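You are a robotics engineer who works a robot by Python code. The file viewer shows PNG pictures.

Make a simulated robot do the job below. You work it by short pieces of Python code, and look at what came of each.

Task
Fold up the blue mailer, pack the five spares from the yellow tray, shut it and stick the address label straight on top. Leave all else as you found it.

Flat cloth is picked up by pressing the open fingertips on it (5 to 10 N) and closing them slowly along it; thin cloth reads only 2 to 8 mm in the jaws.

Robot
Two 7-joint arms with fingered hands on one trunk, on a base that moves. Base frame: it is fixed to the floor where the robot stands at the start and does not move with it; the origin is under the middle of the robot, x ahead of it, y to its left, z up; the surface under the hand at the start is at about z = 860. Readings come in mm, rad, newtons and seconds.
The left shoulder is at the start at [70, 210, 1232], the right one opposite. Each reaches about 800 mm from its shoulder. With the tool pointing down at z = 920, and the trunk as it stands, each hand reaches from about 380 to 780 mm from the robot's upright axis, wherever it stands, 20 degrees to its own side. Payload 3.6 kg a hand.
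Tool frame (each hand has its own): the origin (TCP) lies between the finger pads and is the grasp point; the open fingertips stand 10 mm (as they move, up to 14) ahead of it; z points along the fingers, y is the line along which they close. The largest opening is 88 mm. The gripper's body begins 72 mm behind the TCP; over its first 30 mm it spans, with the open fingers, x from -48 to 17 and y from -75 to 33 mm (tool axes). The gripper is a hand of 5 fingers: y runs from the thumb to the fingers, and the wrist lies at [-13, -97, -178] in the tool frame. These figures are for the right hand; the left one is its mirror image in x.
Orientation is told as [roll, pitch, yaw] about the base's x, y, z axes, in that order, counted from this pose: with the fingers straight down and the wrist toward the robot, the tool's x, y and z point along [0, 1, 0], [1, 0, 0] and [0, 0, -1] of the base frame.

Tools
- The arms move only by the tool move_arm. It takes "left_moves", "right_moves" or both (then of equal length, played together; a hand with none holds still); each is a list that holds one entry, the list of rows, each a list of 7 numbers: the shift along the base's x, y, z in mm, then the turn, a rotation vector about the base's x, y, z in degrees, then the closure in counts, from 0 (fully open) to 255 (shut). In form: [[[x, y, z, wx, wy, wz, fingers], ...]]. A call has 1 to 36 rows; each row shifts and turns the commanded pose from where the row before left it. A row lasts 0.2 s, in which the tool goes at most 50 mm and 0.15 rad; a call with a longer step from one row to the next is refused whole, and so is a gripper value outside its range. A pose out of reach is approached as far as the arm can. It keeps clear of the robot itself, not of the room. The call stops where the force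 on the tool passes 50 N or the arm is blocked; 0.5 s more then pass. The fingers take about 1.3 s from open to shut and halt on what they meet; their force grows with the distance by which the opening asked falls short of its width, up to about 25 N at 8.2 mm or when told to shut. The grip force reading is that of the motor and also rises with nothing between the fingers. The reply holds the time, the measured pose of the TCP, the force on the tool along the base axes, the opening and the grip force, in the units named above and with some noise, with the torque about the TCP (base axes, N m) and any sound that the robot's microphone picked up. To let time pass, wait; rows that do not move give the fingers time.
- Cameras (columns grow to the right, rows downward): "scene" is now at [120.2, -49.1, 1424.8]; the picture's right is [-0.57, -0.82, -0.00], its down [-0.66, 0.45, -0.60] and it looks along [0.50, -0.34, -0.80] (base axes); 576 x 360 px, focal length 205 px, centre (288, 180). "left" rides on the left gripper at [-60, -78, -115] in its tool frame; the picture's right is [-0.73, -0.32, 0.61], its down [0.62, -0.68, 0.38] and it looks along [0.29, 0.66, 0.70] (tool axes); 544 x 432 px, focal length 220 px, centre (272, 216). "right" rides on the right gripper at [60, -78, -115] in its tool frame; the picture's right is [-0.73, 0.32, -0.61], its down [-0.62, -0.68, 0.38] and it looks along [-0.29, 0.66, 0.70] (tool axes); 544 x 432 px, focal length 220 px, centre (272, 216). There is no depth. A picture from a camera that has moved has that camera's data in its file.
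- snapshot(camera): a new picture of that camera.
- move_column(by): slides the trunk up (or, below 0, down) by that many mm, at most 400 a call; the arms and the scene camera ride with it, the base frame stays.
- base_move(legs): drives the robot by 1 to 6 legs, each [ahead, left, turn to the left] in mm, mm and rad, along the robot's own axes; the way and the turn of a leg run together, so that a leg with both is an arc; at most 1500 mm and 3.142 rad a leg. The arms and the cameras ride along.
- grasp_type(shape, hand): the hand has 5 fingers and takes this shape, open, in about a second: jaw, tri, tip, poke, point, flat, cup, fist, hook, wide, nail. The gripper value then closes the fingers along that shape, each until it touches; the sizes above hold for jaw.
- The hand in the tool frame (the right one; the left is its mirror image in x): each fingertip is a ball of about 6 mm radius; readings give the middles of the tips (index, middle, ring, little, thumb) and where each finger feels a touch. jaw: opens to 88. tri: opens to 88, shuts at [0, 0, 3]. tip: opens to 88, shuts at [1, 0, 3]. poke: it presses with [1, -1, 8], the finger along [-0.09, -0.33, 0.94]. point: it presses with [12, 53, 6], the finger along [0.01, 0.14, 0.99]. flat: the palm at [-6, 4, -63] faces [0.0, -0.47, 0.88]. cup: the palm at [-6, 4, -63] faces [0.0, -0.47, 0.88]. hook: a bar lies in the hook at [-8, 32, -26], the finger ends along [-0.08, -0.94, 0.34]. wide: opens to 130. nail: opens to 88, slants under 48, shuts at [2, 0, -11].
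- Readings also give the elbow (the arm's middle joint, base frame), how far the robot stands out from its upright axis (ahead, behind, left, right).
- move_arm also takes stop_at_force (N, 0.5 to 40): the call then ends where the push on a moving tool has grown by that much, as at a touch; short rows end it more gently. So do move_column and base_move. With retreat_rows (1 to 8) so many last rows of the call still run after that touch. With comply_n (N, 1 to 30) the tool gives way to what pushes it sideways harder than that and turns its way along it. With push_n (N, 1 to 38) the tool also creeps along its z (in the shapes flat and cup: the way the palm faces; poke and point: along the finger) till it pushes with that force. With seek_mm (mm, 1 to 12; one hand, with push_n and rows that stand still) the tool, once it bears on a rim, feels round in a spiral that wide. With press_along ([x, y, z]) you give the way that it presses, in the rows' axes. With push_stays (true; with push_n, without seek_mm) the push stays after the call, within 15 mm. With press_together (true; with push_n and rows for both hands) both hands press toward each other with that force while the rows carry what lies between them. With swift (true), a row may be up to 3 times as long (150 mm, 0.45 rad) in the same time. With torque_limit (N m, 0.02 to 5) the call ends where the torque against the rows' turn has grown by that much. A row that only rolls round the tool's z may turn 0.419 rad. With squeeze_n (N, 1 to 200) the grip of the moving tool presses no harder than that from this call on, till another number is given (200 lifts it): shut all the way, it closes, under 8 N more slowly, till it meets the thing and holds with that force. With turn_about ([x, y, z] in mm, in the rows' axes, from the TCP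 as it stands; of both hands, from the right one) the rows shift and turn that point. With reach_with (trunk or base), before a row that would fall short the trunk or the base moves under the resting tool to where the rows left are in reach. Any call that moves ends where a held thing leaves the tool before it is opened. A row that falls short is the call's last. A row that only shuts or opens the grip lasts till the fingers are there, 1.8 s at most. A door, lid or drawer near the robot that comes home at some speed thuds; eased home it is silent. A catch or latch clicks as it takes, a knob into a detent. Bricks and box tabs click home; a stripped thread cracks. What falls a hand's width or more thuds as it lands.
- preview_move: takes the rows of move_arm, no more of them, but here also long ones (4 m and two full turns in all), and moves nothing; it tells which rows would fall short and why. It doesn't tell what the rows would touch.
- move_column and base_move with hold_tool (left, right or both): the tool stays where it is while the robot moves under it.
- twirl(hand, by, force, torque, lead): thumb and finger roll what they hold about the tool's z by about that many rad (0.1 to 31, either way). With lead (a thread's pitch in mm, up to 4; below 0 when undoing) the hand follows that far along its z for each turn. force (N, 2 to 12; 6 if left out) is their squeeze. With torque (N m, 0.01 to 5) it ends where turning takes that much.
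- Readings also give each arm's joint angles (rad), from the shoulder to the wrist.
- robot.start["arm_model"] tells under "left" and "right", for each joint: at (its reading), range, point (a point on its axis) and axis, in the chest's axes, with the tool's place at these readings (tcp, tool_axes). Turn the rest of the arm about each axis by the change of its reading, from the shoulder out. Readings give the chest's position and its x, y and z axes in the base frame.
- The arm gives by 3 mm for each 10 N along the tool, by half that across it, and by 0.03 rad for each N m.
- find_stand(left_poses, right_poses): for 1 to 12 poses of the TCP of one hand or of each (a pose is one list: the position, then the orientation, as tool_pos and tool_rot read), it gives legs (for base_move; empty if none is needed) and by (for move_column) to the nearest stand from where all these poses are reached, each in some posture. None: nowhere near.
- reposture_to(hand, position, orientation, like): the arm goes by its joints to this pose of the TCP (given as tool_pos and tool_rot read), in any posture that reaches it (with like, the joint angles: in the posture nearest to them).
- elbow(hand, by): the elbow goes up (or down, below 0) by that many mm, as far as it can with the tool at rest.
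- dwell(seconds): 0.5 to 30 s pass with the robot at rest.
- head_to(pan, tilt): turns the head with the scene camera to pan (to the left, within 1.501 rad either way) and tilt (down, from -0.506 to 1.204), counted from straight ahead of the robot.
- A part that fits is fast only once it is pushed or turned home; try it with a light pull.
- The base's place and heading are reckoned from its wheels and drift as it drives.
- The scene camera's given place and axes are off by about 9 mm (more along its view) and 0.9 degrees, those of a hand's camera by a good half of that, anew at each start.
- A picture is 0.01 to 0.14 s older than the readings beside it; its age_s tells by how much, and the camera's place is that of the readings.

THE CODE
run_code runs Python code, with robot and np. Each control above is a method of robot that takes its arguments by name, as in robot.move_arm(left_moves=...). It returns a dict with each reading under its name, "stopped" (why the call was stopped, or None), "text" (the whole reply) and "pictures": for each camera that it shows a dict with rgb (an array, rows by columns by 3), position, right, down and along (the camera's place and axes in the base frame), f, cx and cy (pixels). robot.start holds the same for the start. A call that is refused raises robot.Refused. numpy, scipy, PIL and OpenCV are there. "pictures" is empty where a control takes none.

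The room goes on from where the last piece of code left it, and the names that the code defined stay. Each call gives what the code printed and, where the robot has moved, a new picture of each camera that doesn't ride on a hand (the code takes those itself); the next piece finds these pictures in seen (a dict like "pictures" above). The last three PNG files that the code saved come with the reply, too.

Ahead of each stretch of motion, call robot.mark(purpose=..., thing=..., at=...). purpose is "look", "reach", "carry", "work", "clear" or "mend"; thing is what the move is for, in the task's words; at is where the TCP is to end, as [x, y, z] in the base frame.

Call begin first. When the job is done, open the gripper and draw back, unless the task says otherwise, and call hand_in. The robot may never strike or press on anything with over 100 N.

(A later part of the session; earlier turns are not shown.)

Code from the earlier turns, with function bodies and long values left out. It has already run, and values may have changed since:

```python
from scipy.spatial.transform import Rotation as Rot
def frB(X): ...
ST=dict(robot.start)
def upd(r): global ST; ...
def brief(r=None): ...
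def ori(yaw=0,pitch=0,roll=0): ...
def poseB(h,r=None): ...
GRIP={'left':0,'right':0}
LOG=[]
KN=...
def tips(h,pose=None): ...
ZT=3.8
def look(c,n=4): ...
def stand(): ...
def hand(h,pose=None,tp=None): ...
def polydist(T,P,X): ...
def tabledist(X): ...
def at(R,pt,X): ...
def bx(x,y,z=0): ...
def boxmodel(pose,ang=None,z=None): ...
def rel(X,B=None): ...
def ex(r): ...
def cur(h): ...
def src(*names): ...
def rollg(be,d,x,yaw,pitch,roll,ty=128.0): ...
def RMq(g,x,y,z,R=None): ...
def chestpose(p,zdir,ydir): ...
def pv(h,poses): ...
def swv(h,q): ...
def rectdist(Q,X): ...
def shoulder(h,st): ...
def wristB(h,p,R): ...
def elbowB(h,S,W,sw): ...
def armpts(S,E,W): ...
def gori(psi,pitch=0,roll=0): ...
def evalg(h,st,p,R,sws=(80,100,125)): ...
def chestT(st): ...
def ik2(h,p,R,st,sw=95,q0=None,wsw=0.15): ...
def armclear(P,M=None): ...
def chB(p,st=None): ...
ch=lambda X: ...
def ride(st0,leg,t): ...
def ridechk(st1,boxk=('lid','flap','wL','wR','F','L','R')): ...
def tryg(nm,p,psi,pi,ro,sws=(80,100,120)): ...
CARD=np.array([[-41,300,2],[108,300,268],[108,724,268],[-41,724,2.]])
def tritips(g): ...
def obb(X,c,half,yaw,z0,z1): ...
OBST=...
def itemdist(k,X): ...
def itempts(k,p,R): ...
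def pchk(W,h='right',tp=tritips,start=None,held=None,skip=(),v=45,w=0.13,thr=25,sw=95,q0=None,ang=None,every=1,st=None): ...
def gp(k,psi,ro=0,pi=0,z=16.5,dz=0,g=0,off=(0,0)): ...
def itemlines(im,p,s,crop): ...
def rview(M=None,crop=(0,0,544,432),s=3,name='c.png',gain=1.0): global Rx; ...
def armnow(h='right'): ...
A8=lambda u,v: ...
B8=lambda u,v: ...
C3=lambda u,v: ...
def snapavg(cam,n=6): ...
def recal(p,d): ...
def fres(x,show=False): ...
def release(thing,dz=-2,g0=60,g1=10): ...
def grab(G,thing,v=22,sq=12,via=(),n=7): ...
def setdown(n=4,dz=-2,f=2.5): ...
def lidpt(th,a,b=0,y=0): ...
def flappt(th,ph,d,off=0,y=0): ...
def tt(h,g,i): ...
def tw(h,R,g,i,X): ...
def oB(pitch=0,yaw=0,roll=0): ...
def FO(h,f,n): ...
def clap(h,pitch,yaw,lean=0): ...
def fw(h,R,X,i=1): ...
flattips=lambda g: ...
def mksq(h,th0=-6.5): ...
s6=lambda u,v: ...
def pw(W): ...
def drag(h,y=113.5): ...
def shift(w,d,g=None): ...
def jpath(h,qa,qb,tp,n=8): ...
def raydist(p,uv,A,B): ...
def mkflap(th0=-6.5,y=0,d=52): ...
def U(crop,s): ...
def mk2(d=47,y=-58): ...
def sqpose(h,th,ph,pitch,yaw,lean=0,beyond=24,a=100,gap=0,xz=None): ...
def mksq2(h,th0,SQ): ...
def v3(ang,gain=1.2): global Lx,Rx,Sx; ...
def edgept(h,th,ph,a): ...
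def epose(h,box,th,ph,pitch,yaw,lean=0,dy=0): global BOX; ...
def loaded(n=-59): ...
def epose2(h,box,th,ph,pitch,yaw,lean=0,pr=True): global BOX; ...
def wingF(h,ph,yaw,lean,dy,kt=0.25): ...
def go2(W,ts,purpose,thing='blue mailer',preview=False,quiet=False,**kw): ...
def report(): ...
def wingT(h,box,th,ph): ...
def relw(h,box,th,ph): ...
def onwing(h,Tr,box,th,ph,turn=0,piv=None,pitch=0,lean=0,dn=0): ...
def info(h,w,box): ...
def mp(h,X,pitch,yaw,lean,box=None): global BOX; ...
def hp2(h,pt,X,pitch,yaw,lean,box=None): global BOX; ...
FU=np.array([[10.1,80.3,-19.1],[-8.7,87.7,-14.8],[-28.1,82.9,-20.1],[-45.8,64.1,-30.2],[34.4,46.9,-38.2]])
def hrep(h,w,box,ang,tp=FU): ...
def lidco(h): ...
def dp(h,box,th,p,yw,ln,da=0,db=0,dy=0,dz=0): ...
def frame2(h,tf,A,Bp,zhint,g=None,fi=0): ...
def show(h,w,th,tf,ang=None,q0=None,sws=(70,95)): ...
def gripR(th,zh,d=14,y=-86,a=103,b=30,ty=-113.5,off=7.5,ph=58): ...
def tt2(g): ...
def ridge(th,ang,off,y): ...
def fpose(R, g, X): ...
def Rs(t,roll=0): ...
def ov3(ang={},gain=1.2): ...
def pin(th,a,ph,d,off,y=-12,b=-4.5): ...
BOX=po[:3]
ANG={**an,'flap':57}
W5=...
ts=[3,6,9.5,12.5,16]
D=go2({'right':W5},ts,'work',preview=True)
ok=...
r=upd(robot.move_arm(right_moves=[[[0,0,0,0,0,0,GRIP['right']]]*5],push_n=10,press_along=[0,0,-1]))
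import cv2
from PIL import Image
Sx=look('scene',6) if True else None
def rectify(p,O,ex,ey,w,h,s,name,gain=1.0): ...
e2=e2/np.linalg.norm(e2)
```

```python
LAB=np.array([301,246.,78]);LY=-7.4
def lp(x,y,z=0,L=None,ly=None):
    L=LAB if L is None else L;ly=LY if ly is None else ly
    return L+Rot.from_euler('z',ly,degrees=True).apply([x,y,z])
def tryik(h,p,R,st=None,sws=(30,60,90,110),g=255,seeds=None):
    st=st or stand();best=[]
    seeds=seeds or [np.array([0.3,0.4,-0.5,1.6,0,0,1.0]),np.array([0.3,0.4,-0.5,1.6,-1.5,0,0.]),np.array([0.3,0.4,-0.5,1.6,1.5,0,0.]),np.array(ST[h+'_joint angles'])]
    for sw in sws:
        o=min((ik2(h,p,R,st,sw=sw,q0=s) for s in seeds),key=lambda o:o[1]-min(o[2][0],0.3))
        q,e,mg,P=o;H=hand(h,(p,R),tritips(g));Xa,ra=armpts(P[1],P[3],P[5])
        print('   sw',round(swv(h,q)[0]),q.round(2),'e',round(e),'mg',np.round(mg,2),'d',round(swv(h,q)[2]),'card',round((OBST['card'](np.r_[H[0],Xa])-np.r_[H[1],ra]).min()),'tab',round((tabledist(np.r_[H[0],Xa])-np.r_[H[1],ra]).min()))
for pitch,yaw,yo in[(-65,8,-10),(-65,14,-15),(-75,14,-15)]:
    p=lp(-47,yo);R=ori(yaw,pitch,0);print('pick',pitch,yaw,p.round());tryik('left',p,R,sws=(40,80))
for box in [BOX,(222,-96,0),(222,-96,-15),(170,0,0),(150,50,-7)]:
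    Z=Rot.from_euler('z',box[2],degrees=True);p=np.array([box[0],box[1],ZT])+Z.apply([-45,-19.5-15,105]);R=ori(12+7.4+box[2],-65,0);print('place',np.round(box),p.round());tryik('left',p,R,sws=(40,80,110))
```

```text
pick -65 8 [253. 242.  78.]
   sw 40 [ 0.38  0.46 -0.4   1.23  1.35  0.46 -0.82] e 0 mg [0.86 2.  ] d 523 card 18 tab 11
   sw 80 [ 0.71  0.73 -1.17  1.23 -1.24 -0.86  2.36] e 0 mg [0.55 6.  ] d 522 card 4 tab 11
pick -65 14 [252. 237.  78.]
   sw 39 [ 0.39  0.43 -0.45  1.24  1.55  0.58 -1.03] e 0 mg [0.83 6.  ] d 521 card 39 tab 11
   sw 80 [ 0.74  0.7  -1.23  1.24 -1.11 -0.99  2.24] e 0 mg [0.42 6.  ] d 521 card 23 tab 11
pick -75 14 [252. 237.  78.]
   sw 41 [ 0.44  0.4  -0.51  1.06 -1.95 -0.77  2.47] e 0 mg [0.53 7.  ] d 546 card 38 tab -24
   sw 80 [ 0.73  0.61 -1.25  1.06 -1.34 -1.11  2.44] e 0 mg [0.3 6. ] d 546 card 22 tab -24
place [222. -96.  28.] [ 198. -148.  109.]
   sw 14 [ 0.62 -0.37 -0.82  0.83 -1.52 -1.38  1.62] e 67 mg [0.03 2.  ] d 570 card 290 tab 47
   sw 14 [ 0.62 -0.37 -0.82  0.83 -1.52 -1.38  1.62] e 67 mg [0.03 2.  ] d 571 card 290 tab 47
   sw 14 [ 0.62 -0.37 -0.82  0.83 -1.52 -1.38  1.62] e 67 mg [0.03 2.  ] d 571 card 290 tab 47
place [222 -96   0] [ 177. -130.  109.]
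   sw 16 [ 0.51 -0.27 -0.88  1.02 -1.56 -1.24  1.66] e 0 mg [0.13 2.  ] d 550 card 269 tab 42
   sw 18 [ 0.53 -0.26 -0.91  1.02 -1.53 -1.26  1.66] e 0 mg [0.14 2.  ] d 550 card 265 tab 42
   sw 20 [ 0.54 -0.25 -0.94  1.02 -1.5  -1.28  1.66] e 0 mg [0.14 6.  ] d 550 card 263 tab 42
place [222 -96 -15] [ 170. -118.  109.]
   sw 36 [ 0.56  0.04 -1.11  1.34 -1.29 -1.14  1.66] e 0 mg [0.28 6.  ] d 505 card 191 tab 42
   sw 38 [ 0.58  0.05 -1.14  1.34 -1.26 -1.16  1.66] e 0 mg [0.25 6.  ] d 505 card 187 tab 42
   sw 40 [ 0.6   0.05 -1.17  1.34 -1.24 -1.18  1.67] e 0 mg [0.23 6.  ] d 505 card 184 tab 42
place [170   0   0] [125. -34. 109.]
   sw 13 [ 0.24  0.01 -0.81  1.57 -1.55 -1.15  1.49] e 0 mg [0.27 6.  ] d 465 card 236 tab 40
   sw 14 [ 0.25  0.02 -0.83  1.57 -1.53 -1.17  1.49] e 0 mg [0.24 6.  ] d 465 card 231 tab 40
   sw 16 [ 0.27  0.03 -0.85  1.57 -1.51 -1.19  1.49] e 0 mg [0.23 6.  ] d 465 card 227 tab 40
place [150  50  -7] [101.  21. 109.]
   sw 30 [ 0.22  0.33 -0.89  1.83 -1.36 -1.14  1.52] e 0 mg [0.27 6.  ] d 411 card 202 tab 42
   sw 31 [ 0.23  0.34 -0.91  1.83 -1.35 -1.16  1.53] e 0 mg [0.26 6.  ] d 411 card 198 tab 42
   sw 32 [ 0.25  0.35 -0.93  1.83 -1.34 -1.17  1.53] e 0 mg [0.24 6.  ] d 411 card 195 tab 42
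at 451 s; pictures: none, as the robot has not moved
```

```python
ANG.update(lid=92.5,flap=88,wL=90,wR=90)
def hrep2(h,w,tp,box=None,lim=6):
    M=boxmodel(box or BOX,ANG);H=hand(h,w,tp);o={}
    for k in('lid','L','R','sL','sR','F'):
        d=polydist(*M[k],H[0])[0]-H[1]
        for n in sorted(set(H[2])):
            m=d[H[2]==n].min()
            if m<lim:o[k+':'+str(n)]=round(float(m))
    o['tab']=round(float((tabledist(H[0])-H[1]).min()));return o
def rside(y,z,g=0,roll=16,pitch=0,x=40,yaw=-3):
    R=oB(pitch,yaw,roll);return (*at(R,tritips(g)[0],bx(x,y,z)),g)
WRc=[fpose(oB(-19,0,2),55,(-42,0,104)),fpose(oB(-9,-2,10),20,(0,-85,116)),rside(-138,90,0,x=34),rside(-137,62),rside(-128,52)]
WLc=[mp('left',(-30,122,88),62,2,15),mp('left',(-22,134,84),62,1,15),mp('left',(-2,138,66),62,0,15),mp('left',(12,136,52),62,0,15),mp('left',(15,129,47),62,0,15)]
D=go2({'left':WLc,'right':WRc},[2.5,5.5,8.5,11,13],'reach',preview=True)
for i,(w,wl) in enumerate(zip(D['right'],D['left'])):
    T=rel(tritips(w[2])@w[1].T+w[0]);TL=rel(np.array(ST['left_fingertips'])@wl[1].T+wl[0])
    st_=0 if i==0 else np.linalg.norm(w[0]-D['right'][i-1][0]);a=0 if i==0 else np.linalg.norm(Rot.from_matrix(w[1]@D['right'][i-1][1].T).as_rotvec())
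    print(i,round(st_),round(a,2),T[[0,4]].round().tolist(),hrep2('right',w,tritips(w[2])),TL[1].round(),hrep2('left',wl,FU))
print(rel(FU*[-1,1,1]@WLc[-1][1].T+WLc[-1][0]).round())
```

```text
right hand would fall short: row 11 (row 11: the arm is stretched; short by 8.0 mm and 0.0 rad; another posture of the arm reaches the last pose; with reach_with the robot looks for a place from which the rows are in reach)
0 0 0 [[-48.0, 27.0, 78.0], [-120.0, 21.0, 49.0]] {'lid:index': -5, 'lid:middle': -5, 'tab': 44} [-31. 120.  75.] {'lid:middle': 0, 'lid:ring': 6, 'L:little': 4, 'L:middle': -3, 'L:ring': -5, 'sL:little': 4, 'sL:middle': -6, 'sL:ring': -2, 'tab': 69}
1 7 0.02 [[-48.0, 26.0, 84.0], [-120.0, 20.0, 56.0]] {'lid:index': 2, 'lid:middle': 1, 'tab': 51} [-31. 121.  78.] {'lid:middle': 2, 'lid:ring': 5, 'L:middle': -1, 'L:ring': -6, 'sL:middle': -3, 'sL:ring': -5, 'tab': 73}
2 14 0.03 [[-46.0, 18.0, 95.0], [-120.0, 12.0, 68.0]] {'tab': 64} [-30. 122.  84.] {'L:middle': 4, 'L:ring': 0, 'sL:middle': 2, 'sL:ring': -1, 'tab': 79}
3 17 0.04 [[-42.0, 5.0, 105.0], [-119.0, -1.0, 80.0]] {'tab': 75} [-30. 125.  86.] {'L:middle': 6, 'L:ring': 3, 'sL:middle': 5, 'sL:ring': 2, 'tab': 81}
4 30 0.08 [[-29.0, -22.0, 113.0], [-112.0, -27.0, 91.0]] {'tab': 86} [-27. 129.  86.] {'L:middle': 6, 'L:ring': 4, 'sL:middle': 5, 'sL:ring': 4, 'tab': 80}
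5 41 0.08 [[-11.0, -60.0, 117.0], [-99.0, -63.0, 100.0]] {'tab': 96} [-24. 134.  84.] {'tab': 79}
6 33 0.08 [[5.0, -89.0, 116.0], [-87.0, -92.0, 104.0]] {'tab': 99} [-20. 138.  81.] {'tab': 76}
7 32 0.07 [[21.0, -118.0, 107.0], [-75.0, -120.0, 99.0]] {'tab': 95} [-12. 140.  74.] {'tab': 69}
8 23 0.07 [[32.0, -136.0, 94.0], [-66.0, -138.0, 92.0]] {'tab': 86} [ -4. 141.  66.] {'tab': 61}
9 12 0.02 [[36.0, -139.0, 81.0], [-63.0, -140.0, 81.0]] {'tab': 73} [  3. 140.  59.] {'tab': 54}
10 14 0.0 [[39.0, -138.0, 67.0], [-60.0, -139.0, 67.0]] {'tab': 59} [ 10. 139.  53.] {'tab': 48}
11 9 0.0 [[40.0, -135.0, 58.0], [-59.0, -136.0, 58.0]] {'tab': 50} [ 14. 137.  49.] {'tab': 43}
12 7 0.0 [[40.0, -131.0, 54.0], [-59.0, -132.0, 53.0]] {'R:index': 3, 'R:thumb': 3, 'tab': 45} [ 15. 134.  46.] {'L:middle': 3, 'L:ring': 4, 'tab': 41}
13 3 0.0 [[40.0, -128.0, 52.0], [-59.0, -129.0, 52.0]] {'R:index': 0, 'R:thumb': 0, 'sR:index': 6, 'sR:thumb': 5, 'tab': 44} [ 15. 132.  45.] {'L:index': 5, 'L:little': 5, 'L:middle': 1, 'L:ring': 2, 'tab': 40}
[[ 27. 133.  63.]
 [ 15. 128.  48.]
 [ -5. 130.  44.]
 [-31. 132.  54.]
 [ 31. 145. 107.]]
at 451 s; pictures: scene
```

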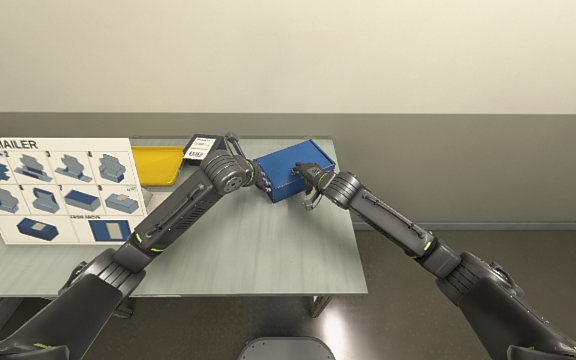

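```python
def rs2(y,z,x=30): return rside(y,z,20,16,-12,x,-6.5)
WRc=[fpose(oB(-20,0,2),55,(-42,0,104)),fpose(oB(-15,-4,10),30,(-6,-85,118)),rs2(-138,98,25),rs2(-137,70),rs2(-128,60)]
D=go2({'left':WLc,'right':WRc},[2.5,5.5,8.5,11,13],'reach',preview=True)
for i,w in enumerate(D['right']):
    T=rel(tritips(w[2])@w[1].T+w[0]);print(i,T[[0,1,4]].round().tolist(),hrep2('right',w,tritips(w[2])))
def carry(w,b0,b1,dy=0):
    Z=Rot.from_euler('z',b1[2]-b0[2],degrees=True).as_matrix();o=Rot.from_euler('z',b0[2],degrees=True).apply([0,dy,0])
    return (Z@(w[0]+o-[b0[0],b0[1],0])+[b1[0],b1[1],0],Z@w[1],w[2])
B1=np.array([182,-28,-11.]);B0=np.array(BOX)
for t in(0,.5,1):
    b=B0+(B1-B0)*t
    for h,w,tp in(('left',WLc[-1],FU),('right',WRc[-1],tritips(20))):
        w=carry(w,B0,b);q,e,mg,P=ik2(h,*w[:2],stand(),sw=70);H=hand(h,w,tp)
        dl=(np.linalg.norm(np.maximum(np.abs((H[0]-lp(15,0,-39))@Rot.from_euler('z',LY,degrees=True).as_matrix())-[72,58,39],0),axis=1)-H[1]).min()
        print(t,h,w[0].round(),q.round(2),round(e),np.round(mg,2),armclear(P),'disp',round(dl),'hcard',round((OBST['card'](H[0])-H[1]).min()))
```

```text
every row is in reach
0 [[-48.0, 27.0, 78.0], [-48.0, 14.0, 77.0], [-120.0, 21.0, 49.0]] {'lid:index': -5, 'lid:middle': -5, 'tab': 44}
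1 [[-48.0, 26.0, 84.0], [-47.0, 13.0, 84.0], [-120.0, 20.0, 56.0]] {'lid:index': 2, 'lid:middle': 1, 'tab': 51}
2 [[-46.0, 18.0, 95.0], [-45.0, 5.0, 94.0], [-120.0, 12.0, 68.0]] {'tab': 63}
3 [[-42.0, 5.0, 105.0], [-41.0, -8.0, 104.0], [-118.0, -1.0, 79.0]] {'tab': 74}
4 [[-31.0, -22.0, 113.0], [-31.0, -35.0, 111.0], [-111.0, -26.0, 88.0]] {'tab': 83}
5 [[-15.0, -60.0, 119.0], [-15.0, -72.0, 116.0], [-99.0, -61.0, 95.0]] {'tab': 90}
6 [[-1.0, -89.0, 119.0], [-1.0, -102.0, 115.0], [-88.0, -89.0, 96.0]] {'tab': 92}
7 [[13.0, -118.0, 111.0], [13.0, -130.0, 108.0], [-75.0, -116.0, 90.0]] {'sR:thumb': 5, 'tab': 86}
8 [[24.0, -136.0, 101.0], [24.0, -149.0, 97.0], [-66.0, -133.0, 81.0]] {'R:thumb': 5, 'sR:thumb': 5, 'tab': 76}
9 [[27.0, -139.0, 89.0], [27.0, -151.0, 85.0], [-63.0, -134.0, 70.0]] {'R:thumb': 5, 'tab': 65}
10 [[29.0, -138.0, 75.0], [29.0, -150.0, 71.0], [-61.0, -134.0, 56.0]] {'R:thumb': 5, 'tab': 51}
11 [[30.0, -136.0, 66.0], [30.0, -148.0, 62.0], [-60.0, -131.0, 47.0]] {'R:thumb': 2, 'tab': 42}
12 [[30.0, -131.0, 62.0], [30.0, -143.0, 57.0], [-60.0, -127.0, 42.0]] {'R:index': 3, 'R:thumb': -2, 'sR:thumb': 4, 'tab': 37}
13 [[30.0, -128.0, 60.0], [30.0, -140.0, 56.0], [-60.0, -124.0, 41.0]] {'R:index': 0, 'R:thumb': -5, 'sR:index': 4, 'sR:thumb': 2, 'tab': 36}
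0 left [168. -20. 129.] [ 0.55  0.38 -0.62  1.82  0.44 -1.2   2.77] 0 [0.22 6.  ] {'card': 143} disp 157 hcard 194
0 right [ 270. -218.   55.] [ 1.09  0.46 -1.15  0.86  1.58 -0.61 -0.24] 0 [0.8 6. ] {'card': 577} disp 373 hcard 525
0.5 left [177.  28. 129.] [ 0.88  0.76 -1.01  1.64  1.17 -0.81  2.38] 0 [0.61 6.  ] {'card': 76} disp 111 hcard 95
0.5 right [ 206. -192.   55.] [ 0.93  0.63 -1.16  1.49  0.57 -0.75  1.02] 0 [0.67 6.  ] {'card': 506} disp 370 hcard 454
1 left [189.  65. 129.] [ 1.    0.73 -1.04  1.27  1.77 -0.97  1.57] 0 [0.45 6.  ] {'card': 12} disp 77 hcard 32
1 right [ 142. -152.   55.] [ 0.97  0.59 -1.37  1.79  0.2  -1.23  1.7 ] 0 [0.18 6.  ] {'card': 424} disp 345 hcard 374
at 451 s; pictures: scene
```

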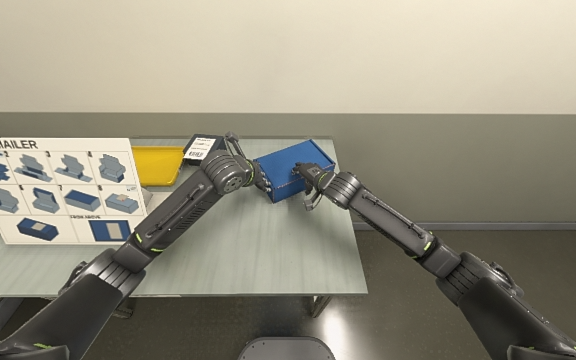

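```python
def rs2(y,z,x=30): return rside(y,z,20,16,-12,x,-3.5)
WRc=[fpose(oB(-20,0,2),55,(-42,0,105)),fpose(oB(-15,-2,10),30,(-6,-85,123)),rs2(-139,104,25),rs2(-138,72),rs2(-129,60)]
B1=np.array([188,-57,-12.])
for sw in(40,60,80):
    w=carry(mp('left',(15,128,47),62,-8,15),B0,B1);q,e,mg,P=ik2('left',*w[:2],stand(),sw=sw);H=hand('left',w,FU);print(sw,q.round(2),round(e),np.round(mg,2),armclear(P),round((OBST['card'](H[0])-H[1]).min()))
print(swv('left',np.array(ST['left_joint angles']))[0])
D=go2({'left':WLc,'right':WRc},[2.5,5.5,8.5,11,13],'reach',preview=True)
for i,w in enumerate(D['right'][6:]):print(hrep2('right',w,tritips(w[2])))
r=go2({'left':WLc,'right':WRc},[2.5,5.5,8.5,11,13],'reach')
for h in('left','right'):print(rel(tips(h)).round(1).tolist(),ST[h+'_touch'])
v3({})
```

```text
40 [ 0.77  0.5  -0.58  1.35  1.27 -1.14  1.8 ] 0 [0.28 6.  ] {'card': 53} 71
60 [ 0.9   0.63 -0.88  1.35  1.47 -0.96  1.84] 0 [0.45 6.  ] {'card': 47} 71
80 [ 1.07  0.71 -1.19  1.35  1.67 -0.8   1.84] 0 [0.62 6.  ] {'card': 44} 71
43.956083323724634
every row is in reach
{'tab': 97}
{'tab': 91}
{'tab': 82}
{'tab': 70}
{'tab': 54}
{'tab': 44}
{'R:index': 4, 'R:thumb': 4, 'tab': 38}
{'R:index': 1, 'R:thumb': 1, 'sR:index': 5, 'tab': 36}
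t 455.0 stopped None
left B [169.1 -21.3 125.2] rot [-1.22   1.077  0.806] F [0.6 0.  0.5] gap 0.2 gf 0.1 q [ 0.55  0.42 -0.66  1.83  0.47 -1.16  2.8 ]
right B [ 272.9 -219.8   53.7] rot [ 0.279 -0.2    0.223] F [ 0.1 -1.7  0.3] gap 81.0 gf 0.0 q [ 1.    0.38 -0.81  0.81  1.38 -0.79 -0.38]
 err left [ 0.7 -1.5 -4.2] [-0.9  0.  -0.5]
 err right [ 1.6  0.6 -1.4] [-0.2  0.5  0.3]
['right_touch: [[11.6, 45.7, 4.7], -, -, -, -]']
[[26.6, 132.3, 57.6], [14.6, 126.4, 40.6], [-4.7, 127.2, 39.9], [-32.7, 129.9, 50.5], [30.6, 144.7, 102.0]] [None, [10.0, 91.3, -14.7], [26.8, 83.1, -15.0], None, None]
[[33.0, -128.2, 58.3], [32.1, -142.2, 53.9], [-28.5, -165.3, 86.3], [-30.5, -176.4, 89.8], [-58.8, -130.2, 38.5]] [[11.6, 45.7, 4.7], None, None, None, None]
at 455 s; pictures: scene, a.png, b.png, c.png
```

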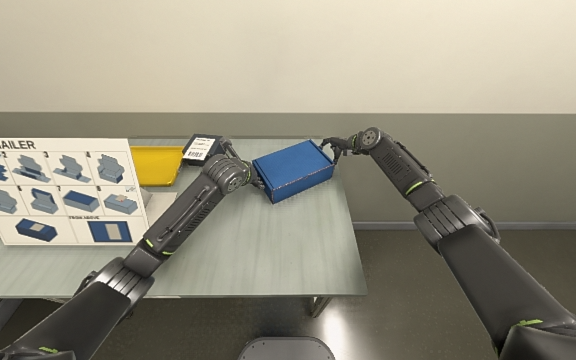

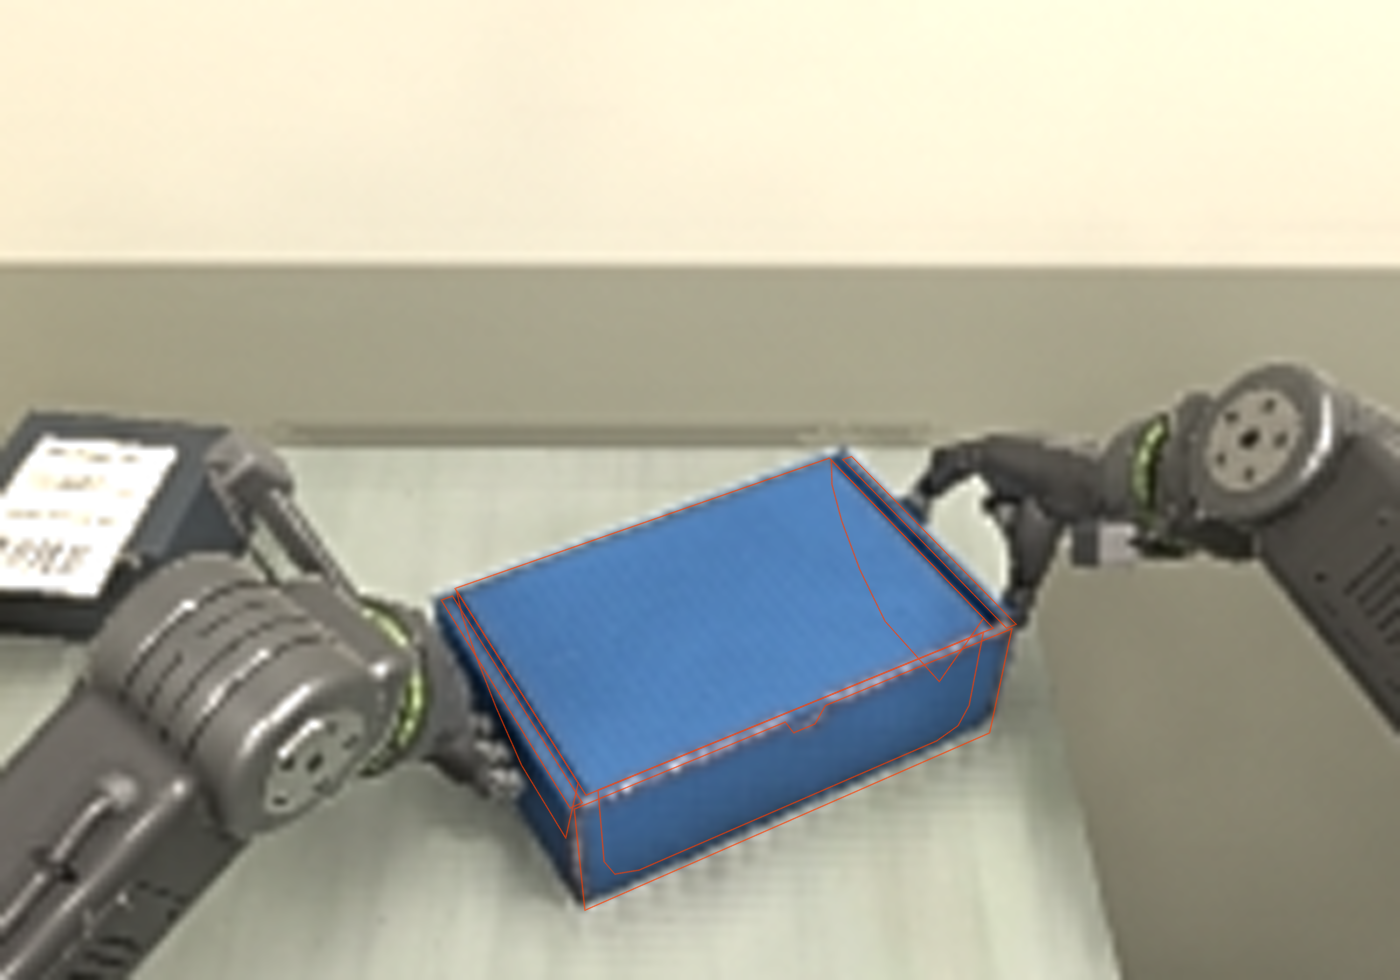

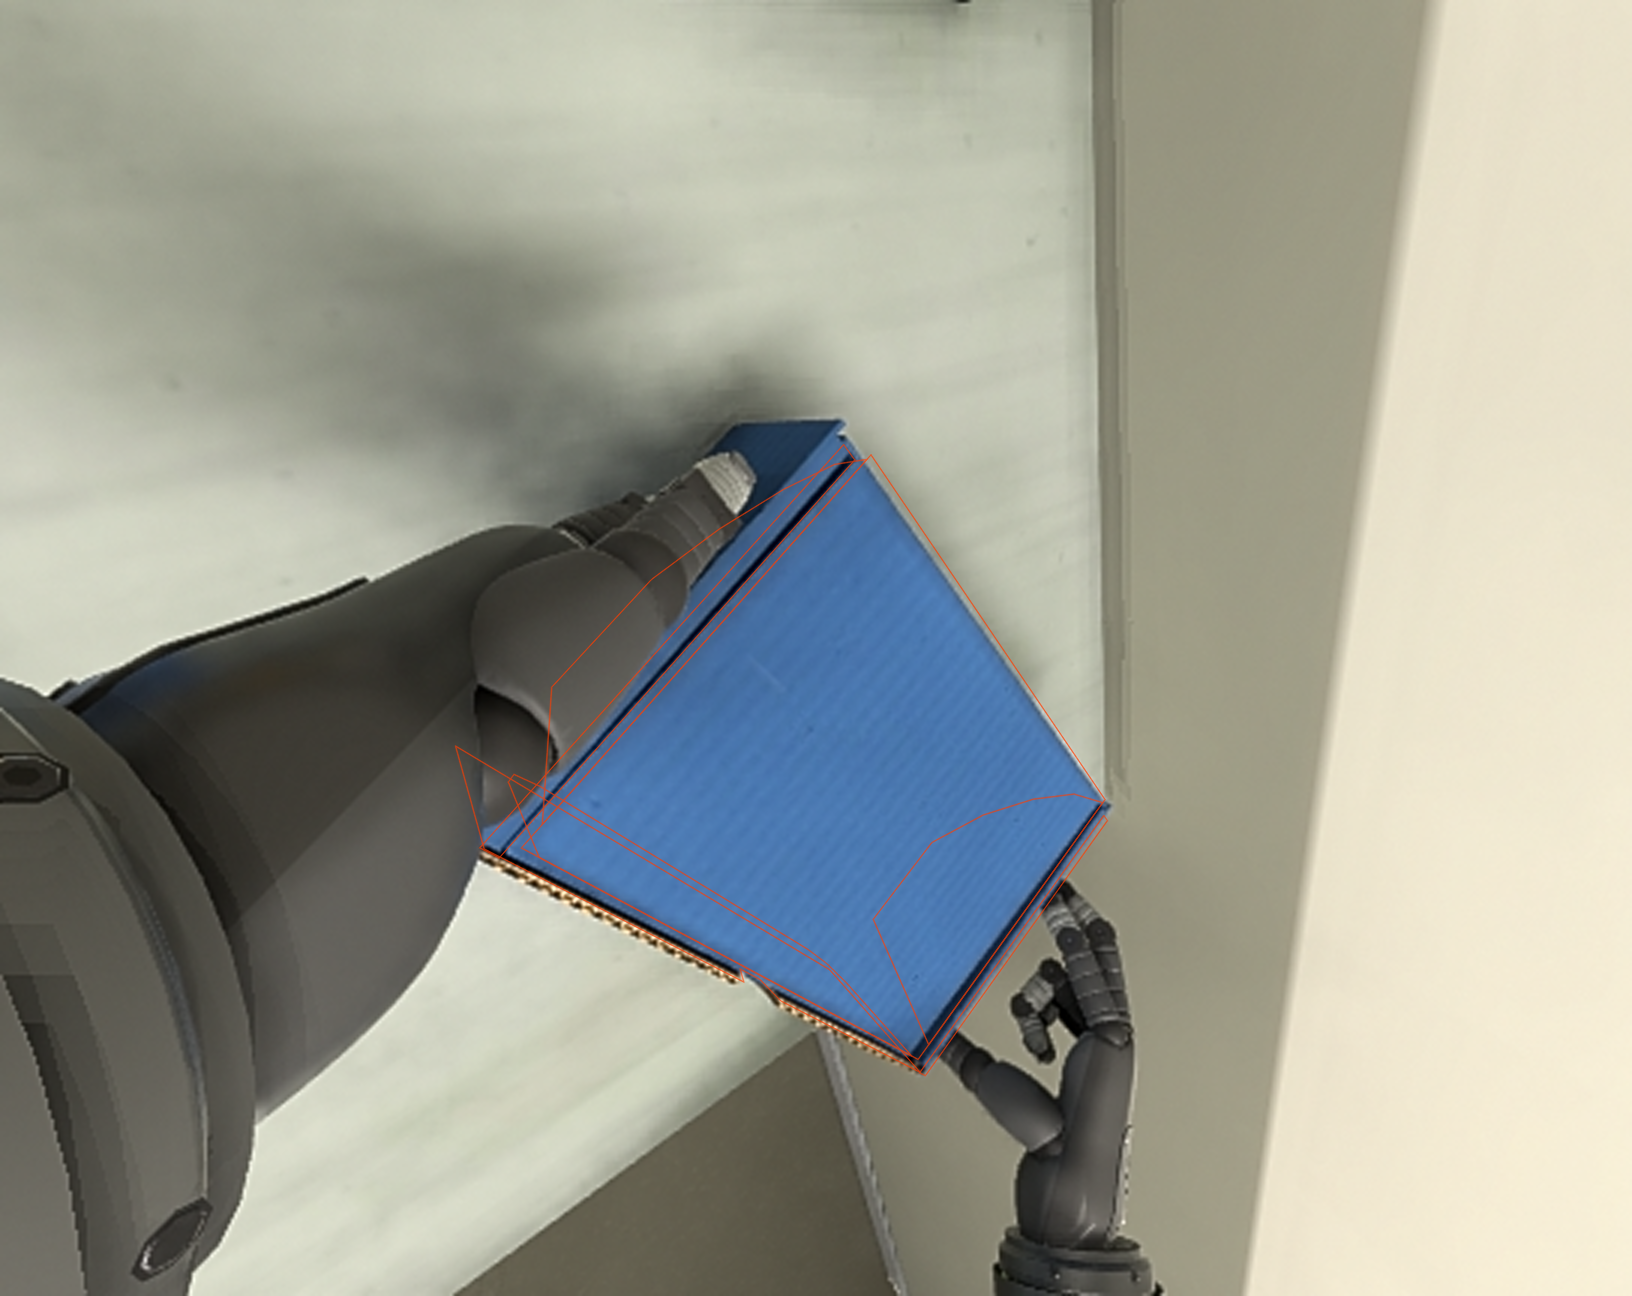

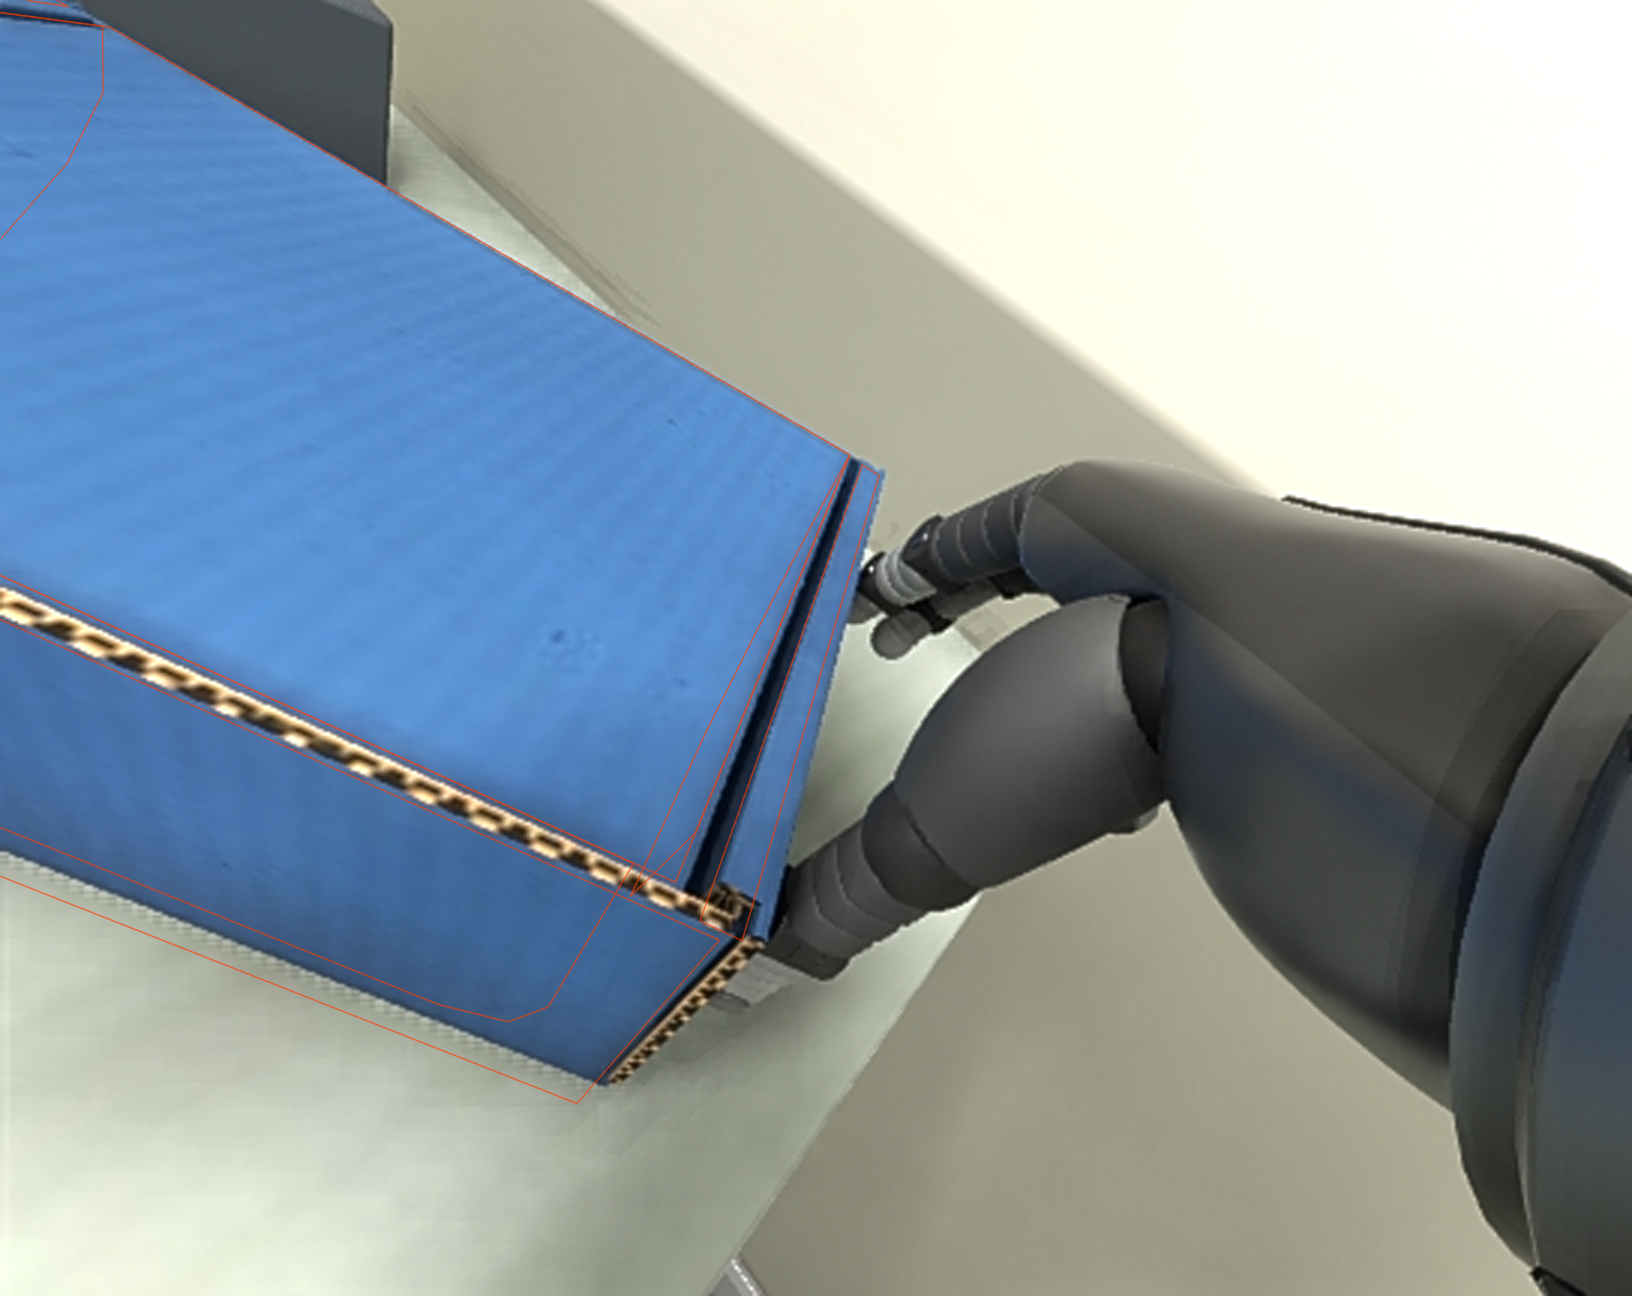

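```python
cl=cur('left');cr=cur('right');B1=np.array([188,-57,-14.])
WL6=[];WR6=[]
for t in(0.03,0.27,0.51,0.75,1):
    b=B0+(B1-B0)*t
    wl=mp('left',(12,123.5+1.5*t,44),62,-6*t,15);WL6.append(carry(wl,B0,b));WR6.append(carry(cr,B0,b,2.5))
ts=[2,5.5,9,12.5,16]
D=go2({'left':WL6,'right':WR6},ts,'carry',preview=True)
r=go2({'left':WL6,'right':WR6},ts,'carry')
BOX=[188,-57,-12.]
for h in('left','right'):print(rel(tips(h)).round(1).tolist())
Sx=look('scene');Lx=look('left',3);Rx=look('right',3);ov3()
```

```text
every row is in reach
t 458.8 stopped None
left B [198.6  31.7 127.1] rot [-1.2    1.067  0.199] F [0.8 1.4 0.3] gap 0.2 gf 0.1 q [ 0.8   0.53 -0.64  1.32  1.38 -1.14  1.71]
right B [ 141.7 -181.3   54.6] rot [ 0.287 -0.198 -0.52 ] F [-0.9 -1.6 -0.6] gap 80.4 gf 0.6 q [ 0.55  0.49 -0.81  1.84  0.06 -1.25  1.26]
 err left [-1.   2.7  0.7] [ 0.1  0.2 -0. ]
 err right [-1.8 -1.   0.9] [ 0.5 -0.  -0.2]
['left_touch: [-, [9.7, 87.1, -10.3], [29.6, 81.2, -14.6], -, -]', 'right_touch: [[10.9, 45.3, 4.3], -, -, -, [2.9, -46.0, 4.1]]']
[[26.0, 133.9, 60.2], [14.6, 124.8, 44.5], [-6.7, 125.5, 42.6], [-32.9, 126.9, 52.8], [28.9, 145.9, 104.8]]
[[25.0, -128.0, 57.2], [25.6, -142.2, 54.6], [-36.1, -162.8, 88.2], [-38.9, -174.1, 90.4], [-63.6, -128.5, 38.8]]
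at 459 s; pictures: scene, a.png, b.png, c.png
```

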